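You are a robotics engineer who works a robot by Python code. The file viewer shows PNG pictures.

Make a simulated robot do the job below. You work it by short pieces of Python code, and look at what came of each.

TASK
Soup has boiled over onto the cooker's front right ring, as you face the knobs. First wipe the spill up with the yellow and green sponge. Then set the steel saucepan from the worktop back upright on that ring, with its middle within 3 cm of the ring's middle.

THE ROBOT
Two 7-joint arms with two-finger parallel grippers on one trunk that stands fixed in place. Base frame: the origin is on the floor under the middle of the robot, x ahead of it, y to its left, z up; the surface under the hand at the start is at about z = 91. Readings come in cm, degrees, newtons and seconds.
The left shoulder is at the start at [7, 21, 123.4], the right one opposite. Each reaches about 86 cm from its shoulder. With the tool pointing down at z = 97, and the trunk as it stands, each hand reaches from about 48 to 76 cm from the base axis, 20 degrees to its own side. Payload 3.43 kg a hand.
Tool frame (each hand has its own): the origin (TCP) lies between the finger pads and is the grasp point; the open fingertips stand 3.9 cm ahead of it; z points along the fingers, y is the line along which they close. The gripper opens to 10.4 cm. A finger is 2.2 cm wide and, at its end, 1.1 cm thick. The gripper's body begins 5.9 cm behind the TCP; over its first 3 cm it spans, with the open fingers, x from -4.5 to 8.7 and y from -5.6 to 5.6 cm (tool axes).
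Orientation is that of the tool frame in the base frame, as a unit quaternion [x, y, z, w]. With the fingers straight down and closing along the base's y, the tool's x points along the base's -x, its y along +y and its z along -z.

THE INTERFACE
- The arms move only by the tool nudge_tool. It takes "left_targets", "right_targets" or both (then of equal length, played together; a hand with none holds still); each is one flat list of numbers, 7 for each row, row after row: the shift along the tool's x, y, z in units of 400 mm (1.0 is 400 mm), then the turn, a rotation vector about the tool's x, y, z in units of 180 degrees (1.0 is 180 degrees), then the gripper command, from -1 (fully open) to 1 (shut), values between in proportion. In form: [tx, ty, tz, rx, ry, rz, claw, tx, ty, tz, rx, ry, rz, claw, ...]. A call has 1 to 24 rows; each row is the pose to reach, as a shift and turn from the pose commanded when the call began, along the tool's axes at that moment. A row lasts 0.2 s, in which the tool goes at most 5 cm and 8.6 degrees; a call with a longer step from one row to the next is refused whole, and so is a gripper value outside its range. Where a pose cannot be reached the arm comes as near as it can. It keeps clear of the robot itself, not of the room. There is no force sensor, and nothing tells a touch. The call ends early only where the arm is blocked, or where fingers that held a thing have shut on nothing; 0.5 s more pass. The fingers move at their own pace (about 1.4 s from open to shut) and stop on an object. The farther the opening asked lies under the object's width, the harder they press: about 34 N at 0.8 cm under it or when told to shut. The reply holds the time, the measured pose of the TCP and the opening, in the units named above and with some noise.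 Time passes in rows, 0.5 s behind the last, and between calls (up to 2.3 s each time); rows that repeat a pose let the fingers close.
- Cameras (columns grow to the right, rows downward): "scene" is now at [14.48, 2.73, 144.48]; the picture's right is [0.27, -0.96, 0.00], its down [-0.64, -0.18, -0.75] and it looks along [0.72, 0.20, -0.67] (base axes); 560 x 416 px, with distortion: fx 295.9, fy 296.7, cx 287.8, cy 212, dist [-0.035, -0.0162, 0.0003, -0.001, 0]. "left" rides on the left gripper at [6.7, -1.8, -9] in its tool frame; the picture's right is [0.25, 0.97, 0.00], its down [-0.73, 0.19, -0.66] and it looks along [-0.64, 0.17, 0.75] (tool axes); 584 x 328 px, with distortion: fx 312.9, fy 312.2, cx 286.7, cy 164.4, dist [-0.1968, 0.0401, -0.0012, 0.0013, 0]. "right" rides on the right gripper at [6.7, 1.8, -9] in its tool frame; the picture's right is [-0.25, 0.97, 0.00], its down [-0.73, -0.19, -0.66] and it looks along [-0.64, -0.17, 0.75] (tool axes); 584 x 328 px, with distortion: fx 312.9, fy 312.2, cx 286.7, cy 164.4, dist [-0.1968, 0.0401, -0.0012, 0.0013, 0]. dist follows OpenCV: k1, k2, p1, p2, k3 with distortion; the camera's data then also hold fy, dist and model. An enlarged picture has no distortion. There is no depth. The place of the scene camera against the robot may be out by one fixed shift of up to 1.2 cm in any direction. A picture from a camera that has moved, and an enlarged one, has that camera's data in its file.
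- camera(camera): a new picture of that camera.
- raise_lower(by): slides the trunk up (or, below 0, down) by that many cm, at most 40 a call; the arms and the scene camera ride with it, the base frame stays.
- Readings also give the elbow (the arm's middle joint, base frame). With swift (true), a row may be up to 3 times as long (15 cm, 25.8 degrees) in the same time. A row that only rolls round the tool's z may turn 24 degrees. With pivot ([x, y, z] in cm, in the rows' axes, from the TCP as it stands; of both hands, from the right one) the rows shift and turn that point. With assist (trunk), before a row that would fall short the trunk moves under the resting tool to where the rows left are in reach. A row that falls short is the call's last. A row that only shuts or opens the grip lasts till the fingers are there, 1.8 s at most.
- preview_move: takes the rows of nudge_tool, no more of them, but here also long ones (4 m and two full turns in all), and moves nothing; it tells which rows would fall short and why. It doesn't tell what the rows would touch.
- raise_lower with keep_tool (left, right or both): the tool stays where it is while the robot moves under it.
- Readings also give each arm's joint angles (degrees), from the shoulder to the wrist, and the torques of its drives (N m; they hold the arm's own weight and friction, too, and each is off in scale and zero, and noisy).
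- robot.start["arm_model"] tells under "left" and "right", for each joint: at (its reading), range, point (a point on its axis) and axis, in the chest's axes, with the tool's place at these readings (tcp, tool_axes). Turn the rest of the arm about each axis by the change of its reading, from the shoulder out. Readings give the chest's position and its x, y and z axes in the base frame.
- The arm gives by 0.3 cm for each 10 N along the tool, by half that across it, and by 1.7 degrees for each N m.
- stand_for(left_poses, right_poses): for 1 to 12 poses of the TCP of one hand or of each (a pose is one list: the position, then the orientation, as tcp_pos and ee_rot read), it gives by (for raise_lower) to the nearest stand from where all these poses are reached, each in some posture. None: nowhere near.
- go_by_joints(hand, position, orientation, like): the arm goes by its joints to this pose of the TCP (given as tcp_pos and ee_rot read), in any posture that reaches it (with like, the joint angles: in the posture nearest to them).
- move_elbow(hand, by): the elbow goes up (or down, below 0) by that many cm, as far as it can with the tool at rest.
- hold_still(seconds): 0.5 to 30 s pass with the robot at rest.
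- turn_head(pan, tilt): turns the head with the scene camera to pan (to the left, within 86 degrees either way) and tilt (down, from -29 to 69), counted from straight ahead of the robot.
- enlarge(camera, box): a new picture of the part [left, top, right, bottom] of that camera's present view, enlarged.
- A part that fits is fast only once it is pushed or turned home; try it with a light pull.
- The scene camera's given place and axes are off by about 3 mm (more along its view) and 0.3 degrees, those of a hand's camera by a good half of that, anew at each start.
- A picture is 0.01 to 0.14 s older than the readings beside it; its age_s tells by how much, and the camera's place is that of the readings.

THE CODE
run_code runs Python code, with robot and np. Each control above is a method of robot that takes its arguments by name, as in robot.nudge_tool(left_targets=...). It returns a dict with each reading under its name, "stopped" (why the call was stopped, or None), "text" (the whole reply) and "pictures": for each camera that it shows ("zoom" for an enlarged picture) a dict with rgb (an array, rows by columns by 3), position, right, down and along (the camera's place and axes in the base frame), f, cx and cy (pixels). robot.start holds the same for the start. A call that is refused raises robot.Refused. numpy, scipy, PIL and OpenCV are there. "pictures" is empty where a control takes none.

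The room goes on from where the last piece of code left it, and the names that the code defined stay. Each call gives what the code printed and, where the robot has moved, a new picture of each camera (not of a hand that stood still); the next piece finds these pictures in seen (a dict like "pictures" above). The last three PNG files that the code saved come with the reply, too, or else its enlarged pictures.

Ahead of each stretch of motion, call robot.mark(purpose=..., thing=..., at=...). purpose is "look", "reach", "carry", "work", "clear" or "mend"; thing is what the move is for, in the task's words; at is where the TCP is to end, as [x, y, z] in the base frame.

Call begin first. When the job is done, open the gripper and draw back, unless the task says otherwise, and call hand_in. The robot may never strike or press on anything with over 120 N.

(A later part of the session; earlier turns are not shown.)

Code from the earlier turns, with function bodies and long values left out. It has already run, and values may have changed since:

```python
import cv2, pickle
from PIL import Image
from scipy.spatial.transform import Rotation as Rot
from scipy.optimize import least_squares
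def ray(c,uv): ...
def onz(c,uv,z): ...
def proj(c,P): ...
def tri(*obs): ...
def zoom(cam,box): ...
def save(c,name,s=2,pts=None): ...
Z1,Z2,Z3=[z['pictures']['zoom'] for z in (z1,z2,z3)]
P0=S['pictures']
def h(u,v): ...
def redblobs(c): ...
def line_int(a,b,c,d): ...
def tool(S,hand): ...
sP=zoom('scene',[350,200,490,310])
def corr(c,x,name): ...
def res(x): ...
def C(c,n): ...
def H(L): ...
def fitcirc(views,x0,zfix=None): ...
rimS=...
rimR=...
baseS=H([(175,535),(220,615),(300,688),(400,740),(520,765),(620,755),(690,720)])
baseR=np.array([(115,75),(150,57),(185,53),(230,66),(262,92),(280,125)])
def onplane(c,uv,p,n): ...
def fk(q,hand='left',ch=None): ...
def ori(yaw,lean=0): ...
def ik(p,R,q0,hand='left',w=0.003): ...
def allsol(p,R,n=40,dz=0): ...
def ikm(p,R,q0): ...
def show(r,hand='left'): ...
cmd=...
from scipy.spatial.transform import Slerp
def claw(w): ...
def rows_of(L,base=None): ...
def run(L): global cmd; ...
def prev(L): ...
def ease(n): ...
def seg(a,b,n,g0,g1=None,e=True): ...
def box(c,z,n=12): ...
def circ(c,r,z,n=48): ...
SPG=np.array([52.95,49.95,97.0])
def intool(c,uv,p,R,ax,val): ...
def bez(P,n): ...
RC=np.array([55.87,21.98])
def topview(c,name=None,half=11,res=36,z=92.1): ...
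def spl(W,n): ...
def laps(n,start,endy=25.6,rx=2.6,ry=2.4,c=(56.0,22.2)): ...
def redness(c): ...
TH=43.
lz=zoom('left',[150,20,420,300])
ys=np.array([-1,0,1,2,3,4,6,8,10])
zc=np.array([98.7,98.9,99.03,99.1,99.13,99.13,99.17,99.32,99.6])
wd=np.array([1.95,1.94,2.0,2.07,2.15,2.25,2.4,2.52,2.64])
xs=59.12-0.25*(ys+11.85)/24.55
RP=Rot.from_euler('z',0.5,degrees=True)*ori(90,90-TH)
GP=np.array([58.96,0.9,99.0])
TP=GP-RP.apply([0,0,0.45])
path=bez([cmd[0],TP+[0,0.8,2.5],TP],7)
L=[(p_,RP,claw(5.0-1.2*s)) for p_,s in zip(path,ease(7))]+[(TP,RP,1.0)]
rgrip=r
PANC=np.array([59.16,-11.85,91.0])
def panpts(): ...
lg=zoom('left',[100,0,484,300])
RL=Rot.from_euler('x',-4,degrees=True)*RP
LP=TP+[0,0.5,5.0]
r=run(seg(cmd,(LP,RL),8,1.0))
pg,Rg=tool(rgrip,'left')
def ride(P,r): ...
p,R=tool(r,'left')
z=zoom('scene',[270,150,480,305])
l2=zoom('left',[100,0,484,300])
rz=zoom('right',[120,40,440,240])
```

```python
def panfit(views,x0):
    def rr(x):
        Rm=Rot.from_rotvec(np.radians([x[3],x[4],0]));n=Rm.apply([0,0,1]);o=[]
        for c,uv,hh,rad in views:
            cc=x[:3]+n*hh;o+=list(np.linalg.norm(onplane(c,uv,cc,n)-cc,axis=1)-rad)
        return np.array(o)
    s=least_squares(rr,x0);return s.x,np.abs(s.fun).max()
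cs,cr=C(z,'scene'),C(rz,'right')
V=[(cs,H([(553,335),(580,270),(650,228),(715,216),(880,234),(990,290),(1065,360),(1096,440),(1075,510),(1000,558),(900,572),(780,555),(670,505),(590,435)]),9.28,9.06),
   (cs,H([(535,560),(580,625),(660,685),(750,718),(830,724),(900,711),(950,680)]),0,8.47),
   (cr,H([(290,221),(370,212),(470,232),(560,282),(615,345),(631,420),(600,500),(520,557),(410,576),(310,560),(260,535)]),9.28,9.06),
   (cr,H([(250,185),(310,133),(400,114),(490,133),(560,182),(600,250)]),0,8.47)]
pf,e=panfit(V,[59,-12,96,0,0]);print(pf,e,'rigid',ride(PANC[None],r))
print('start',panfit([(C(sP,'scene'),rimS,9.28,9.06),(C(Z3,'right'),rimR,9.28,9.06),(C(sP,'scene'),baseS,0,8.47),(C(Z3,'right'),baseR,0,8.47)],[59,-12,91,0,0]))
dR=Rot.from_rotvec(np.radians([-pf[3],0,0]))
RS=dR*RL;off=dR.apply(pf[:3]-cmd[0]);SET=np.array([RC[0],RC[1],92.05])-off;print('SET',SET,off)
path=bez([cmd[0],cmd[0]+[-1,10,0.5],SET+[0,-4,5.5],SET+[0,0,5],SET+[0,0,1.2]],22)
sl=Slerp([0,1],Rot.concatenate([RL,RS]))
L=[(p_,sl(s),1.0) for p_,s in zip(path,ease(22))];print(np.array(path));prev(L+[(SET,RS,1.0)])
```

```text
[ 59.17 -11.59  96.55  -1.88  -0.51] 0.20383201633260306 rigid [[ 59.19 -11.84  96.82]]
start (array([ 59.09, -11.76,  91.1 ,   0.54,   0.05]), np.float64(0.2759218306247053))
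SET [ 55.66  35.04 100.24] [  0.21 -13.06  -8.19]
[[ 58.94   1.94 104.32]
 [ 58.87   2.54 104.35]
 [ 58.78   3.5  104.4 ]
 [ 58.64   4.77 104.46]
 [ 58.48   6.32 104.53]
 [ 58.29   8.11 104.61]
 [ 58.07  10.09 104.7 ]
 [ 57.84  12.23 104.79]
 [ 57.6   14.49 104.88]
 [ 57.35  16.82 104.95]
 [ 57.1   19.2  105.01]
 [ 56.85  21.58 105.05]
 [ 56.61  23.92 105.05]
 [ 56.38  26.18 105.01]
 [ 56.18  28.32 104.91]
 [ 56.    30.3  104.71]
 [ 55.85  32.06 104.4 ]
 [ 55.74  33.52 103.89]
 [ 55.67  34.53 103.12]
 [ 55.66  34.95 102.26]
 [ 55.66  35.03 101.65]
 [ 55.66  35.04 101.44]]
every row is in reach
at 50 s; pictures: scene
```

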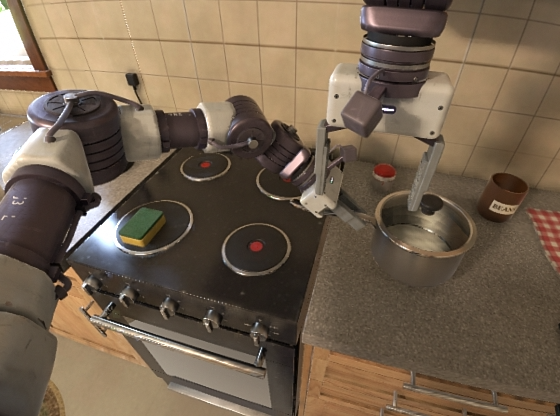

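```python
dR=Rot.from_rotvec(np.radians([2.1,0,0]));RS=dR*RL
SET=np.array([55.66,35.08,100.2])
path=bez([cmd[0],cmd[0]+[-1,10,0.5],SET+[0,-2,5.5],SET+[0,0,5.5],SET],24)
sl=Slerp([0,1],Rot.concatenate([RL,RS]))
L=[(p_,sl(min(1,s*1.2)),1.0) for p_,s in zip(path,ease(24))]
robot.mark(purpose='carry',thing='steel saucepan',at=SET.tolist())
r=run(L)
z=zoom('scene',[140,150,320,285])
def onring(): return np.vstack([circ(RC,9.06,92.05+9.28,60),circ(RC,8.47,92.05,60)])
save(C(z,'scene'),'a.png',pts=onring())
```

```text
stopped: None | t 55.3 | pos [55.6, 35.28, 100.22] rot [0.645, -0.639, 0.297, 0.294] open 2.05 
 q [105.9, 53.3, -134.5, 67.3, -33.1, 65.7, -141.4] tau [15.32, -4.95, 10.77, -2.68, 0.97, 1.67, 0.08] chest [0.56, 0.24, 123.62]
at 55 s; pictures: scene, left, a.png
```

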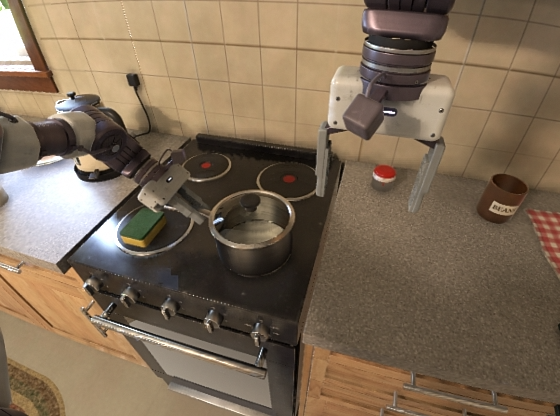

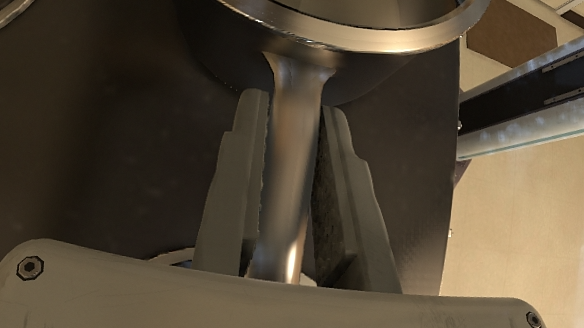

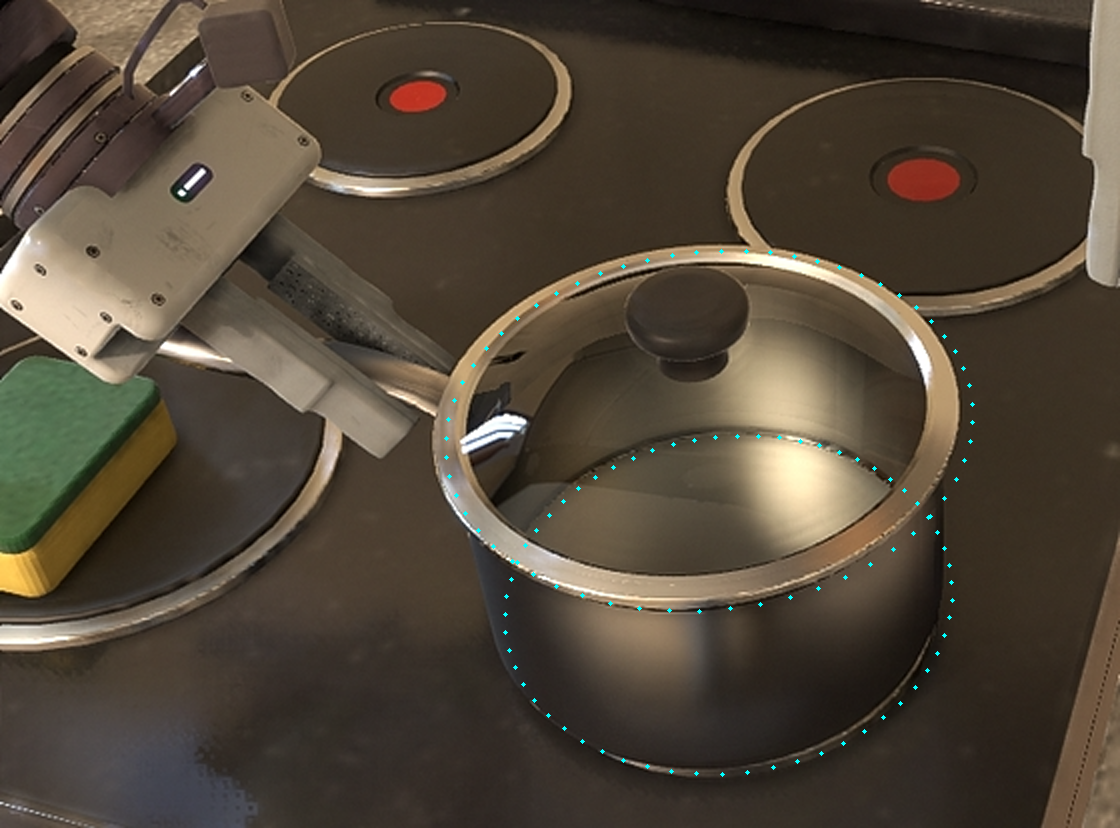

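```python
END=np.array([51.5,39.5,114.5]);RE=Rot.from_euler('x',10,degrees=True)*RS
path=bez([SET,SET+[0,2.5,6],SET+[0,4,10],END],10);sl=Slerp([0,1],Rot.concatenate([RS,RE]))
L=[(SET,RS,claw(6))]+[(p_,sl(s),claw(6+4.4*s)) for p_,s in zip(path,ease(10))]
txt=robot.preview_move(left_targets=rows_of(L))['text'];print(txt)
if 'every row is in reach' in txt:
    robot.mark(purpose='clear',thing='steel saucepan',at=END.tolist())
    r=run(L)
    z=zoom('scene',[105,160,315,300]);save(C(z,'scene'),'a.png',pts=np.vstack([onring(),box(SPG,95.25)]))
    sc=robot.camera(camera='scene')['pictures']['scene']
    Image.fromarray(cv2.resize(np.vstack([P0['scene']['rgb'][260:370,60:300],sc['rgb'][260:370,60:300]]).astype(np.uint8),None,fx=4,fy=4,interpolation=cv2.INTER_CUBIC)).save('b.png')
```

```text
every row is in reach
stopped: None | t 58.8 | pos [51.45, 39.65, 114.67] rot [0.669, -0.663, 0.237, 0.237] open 10.35 
 q [134.6, 50.9, -147.3, 70.9, -63.3, 69.1, -156.6] tau [13.36, -12.8, 9.04, -4.64, 0.35, 0.77, -0.01] chest [0.51, 0.34, 123.36]
at 59 s; pictures: scene, left, a.png, b.png
```

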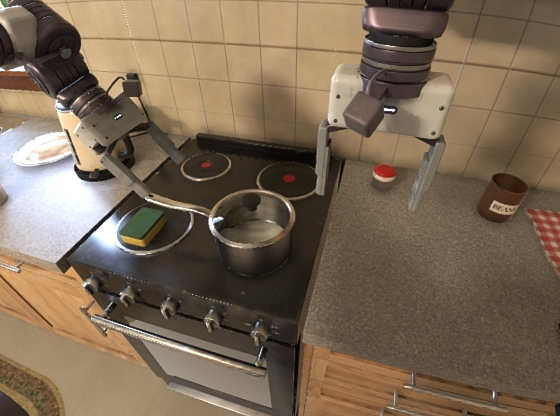

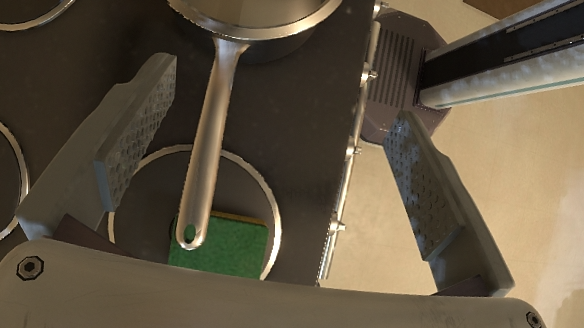

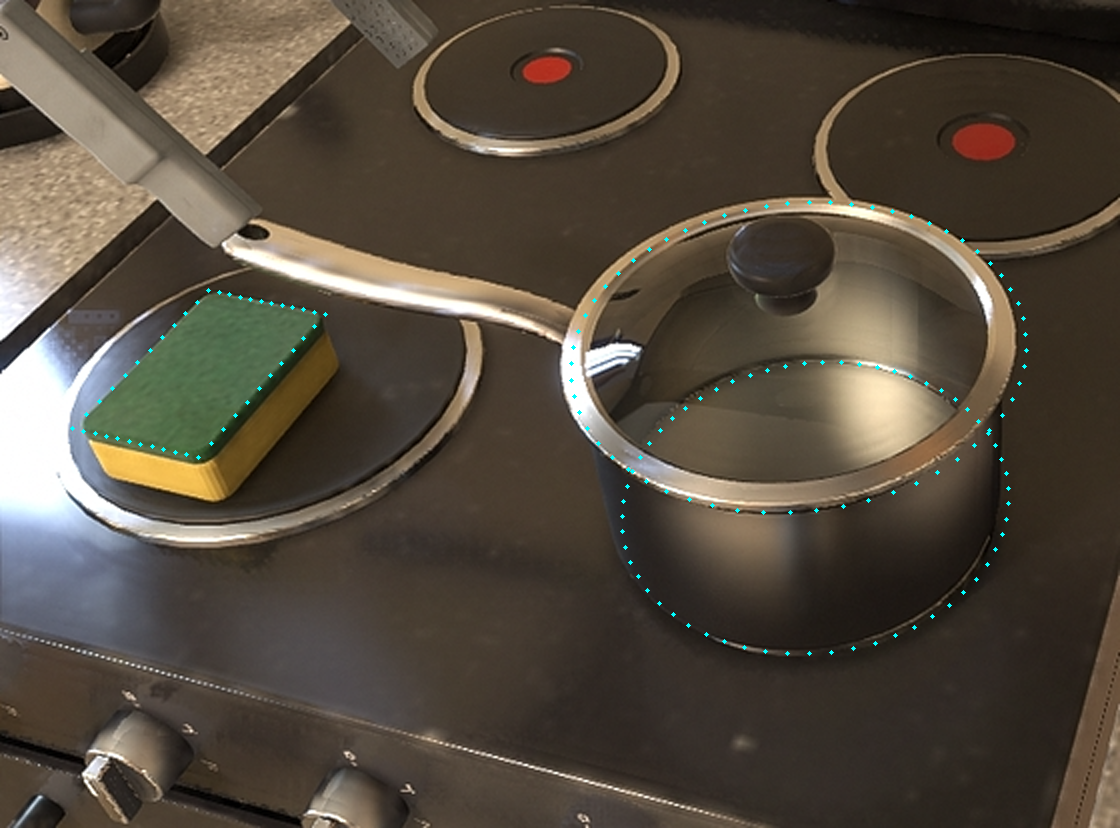

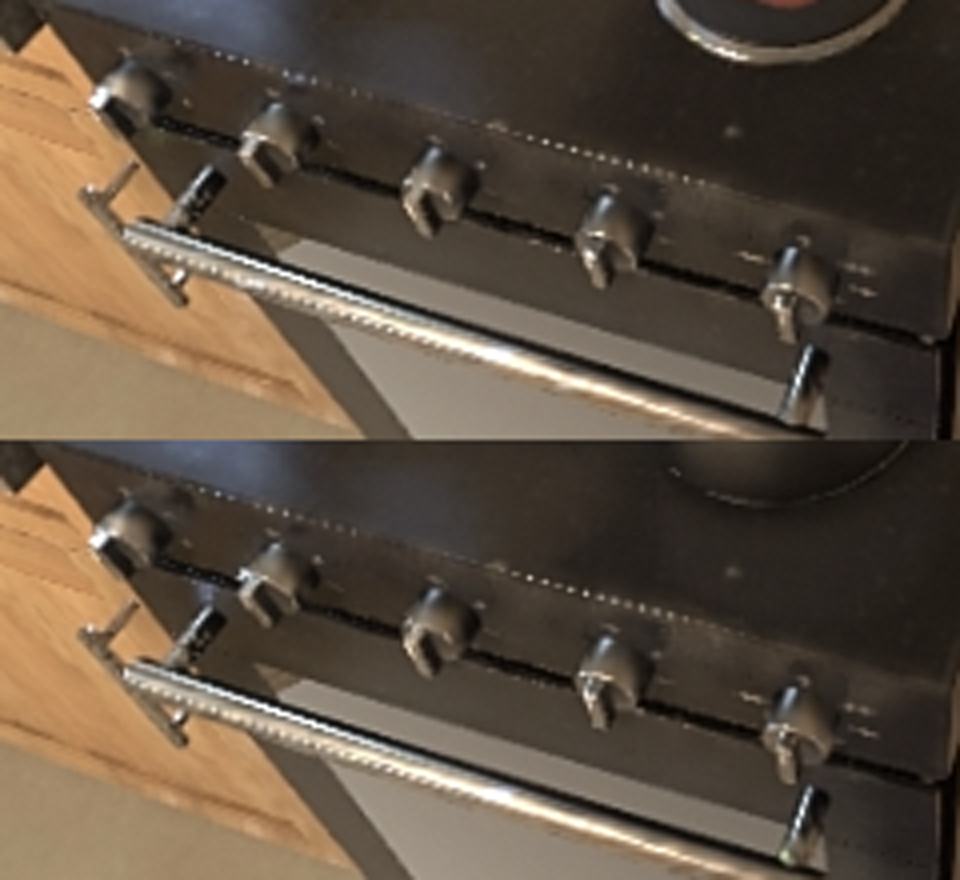

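Request:
hand_in()

```text
Handed in.
```

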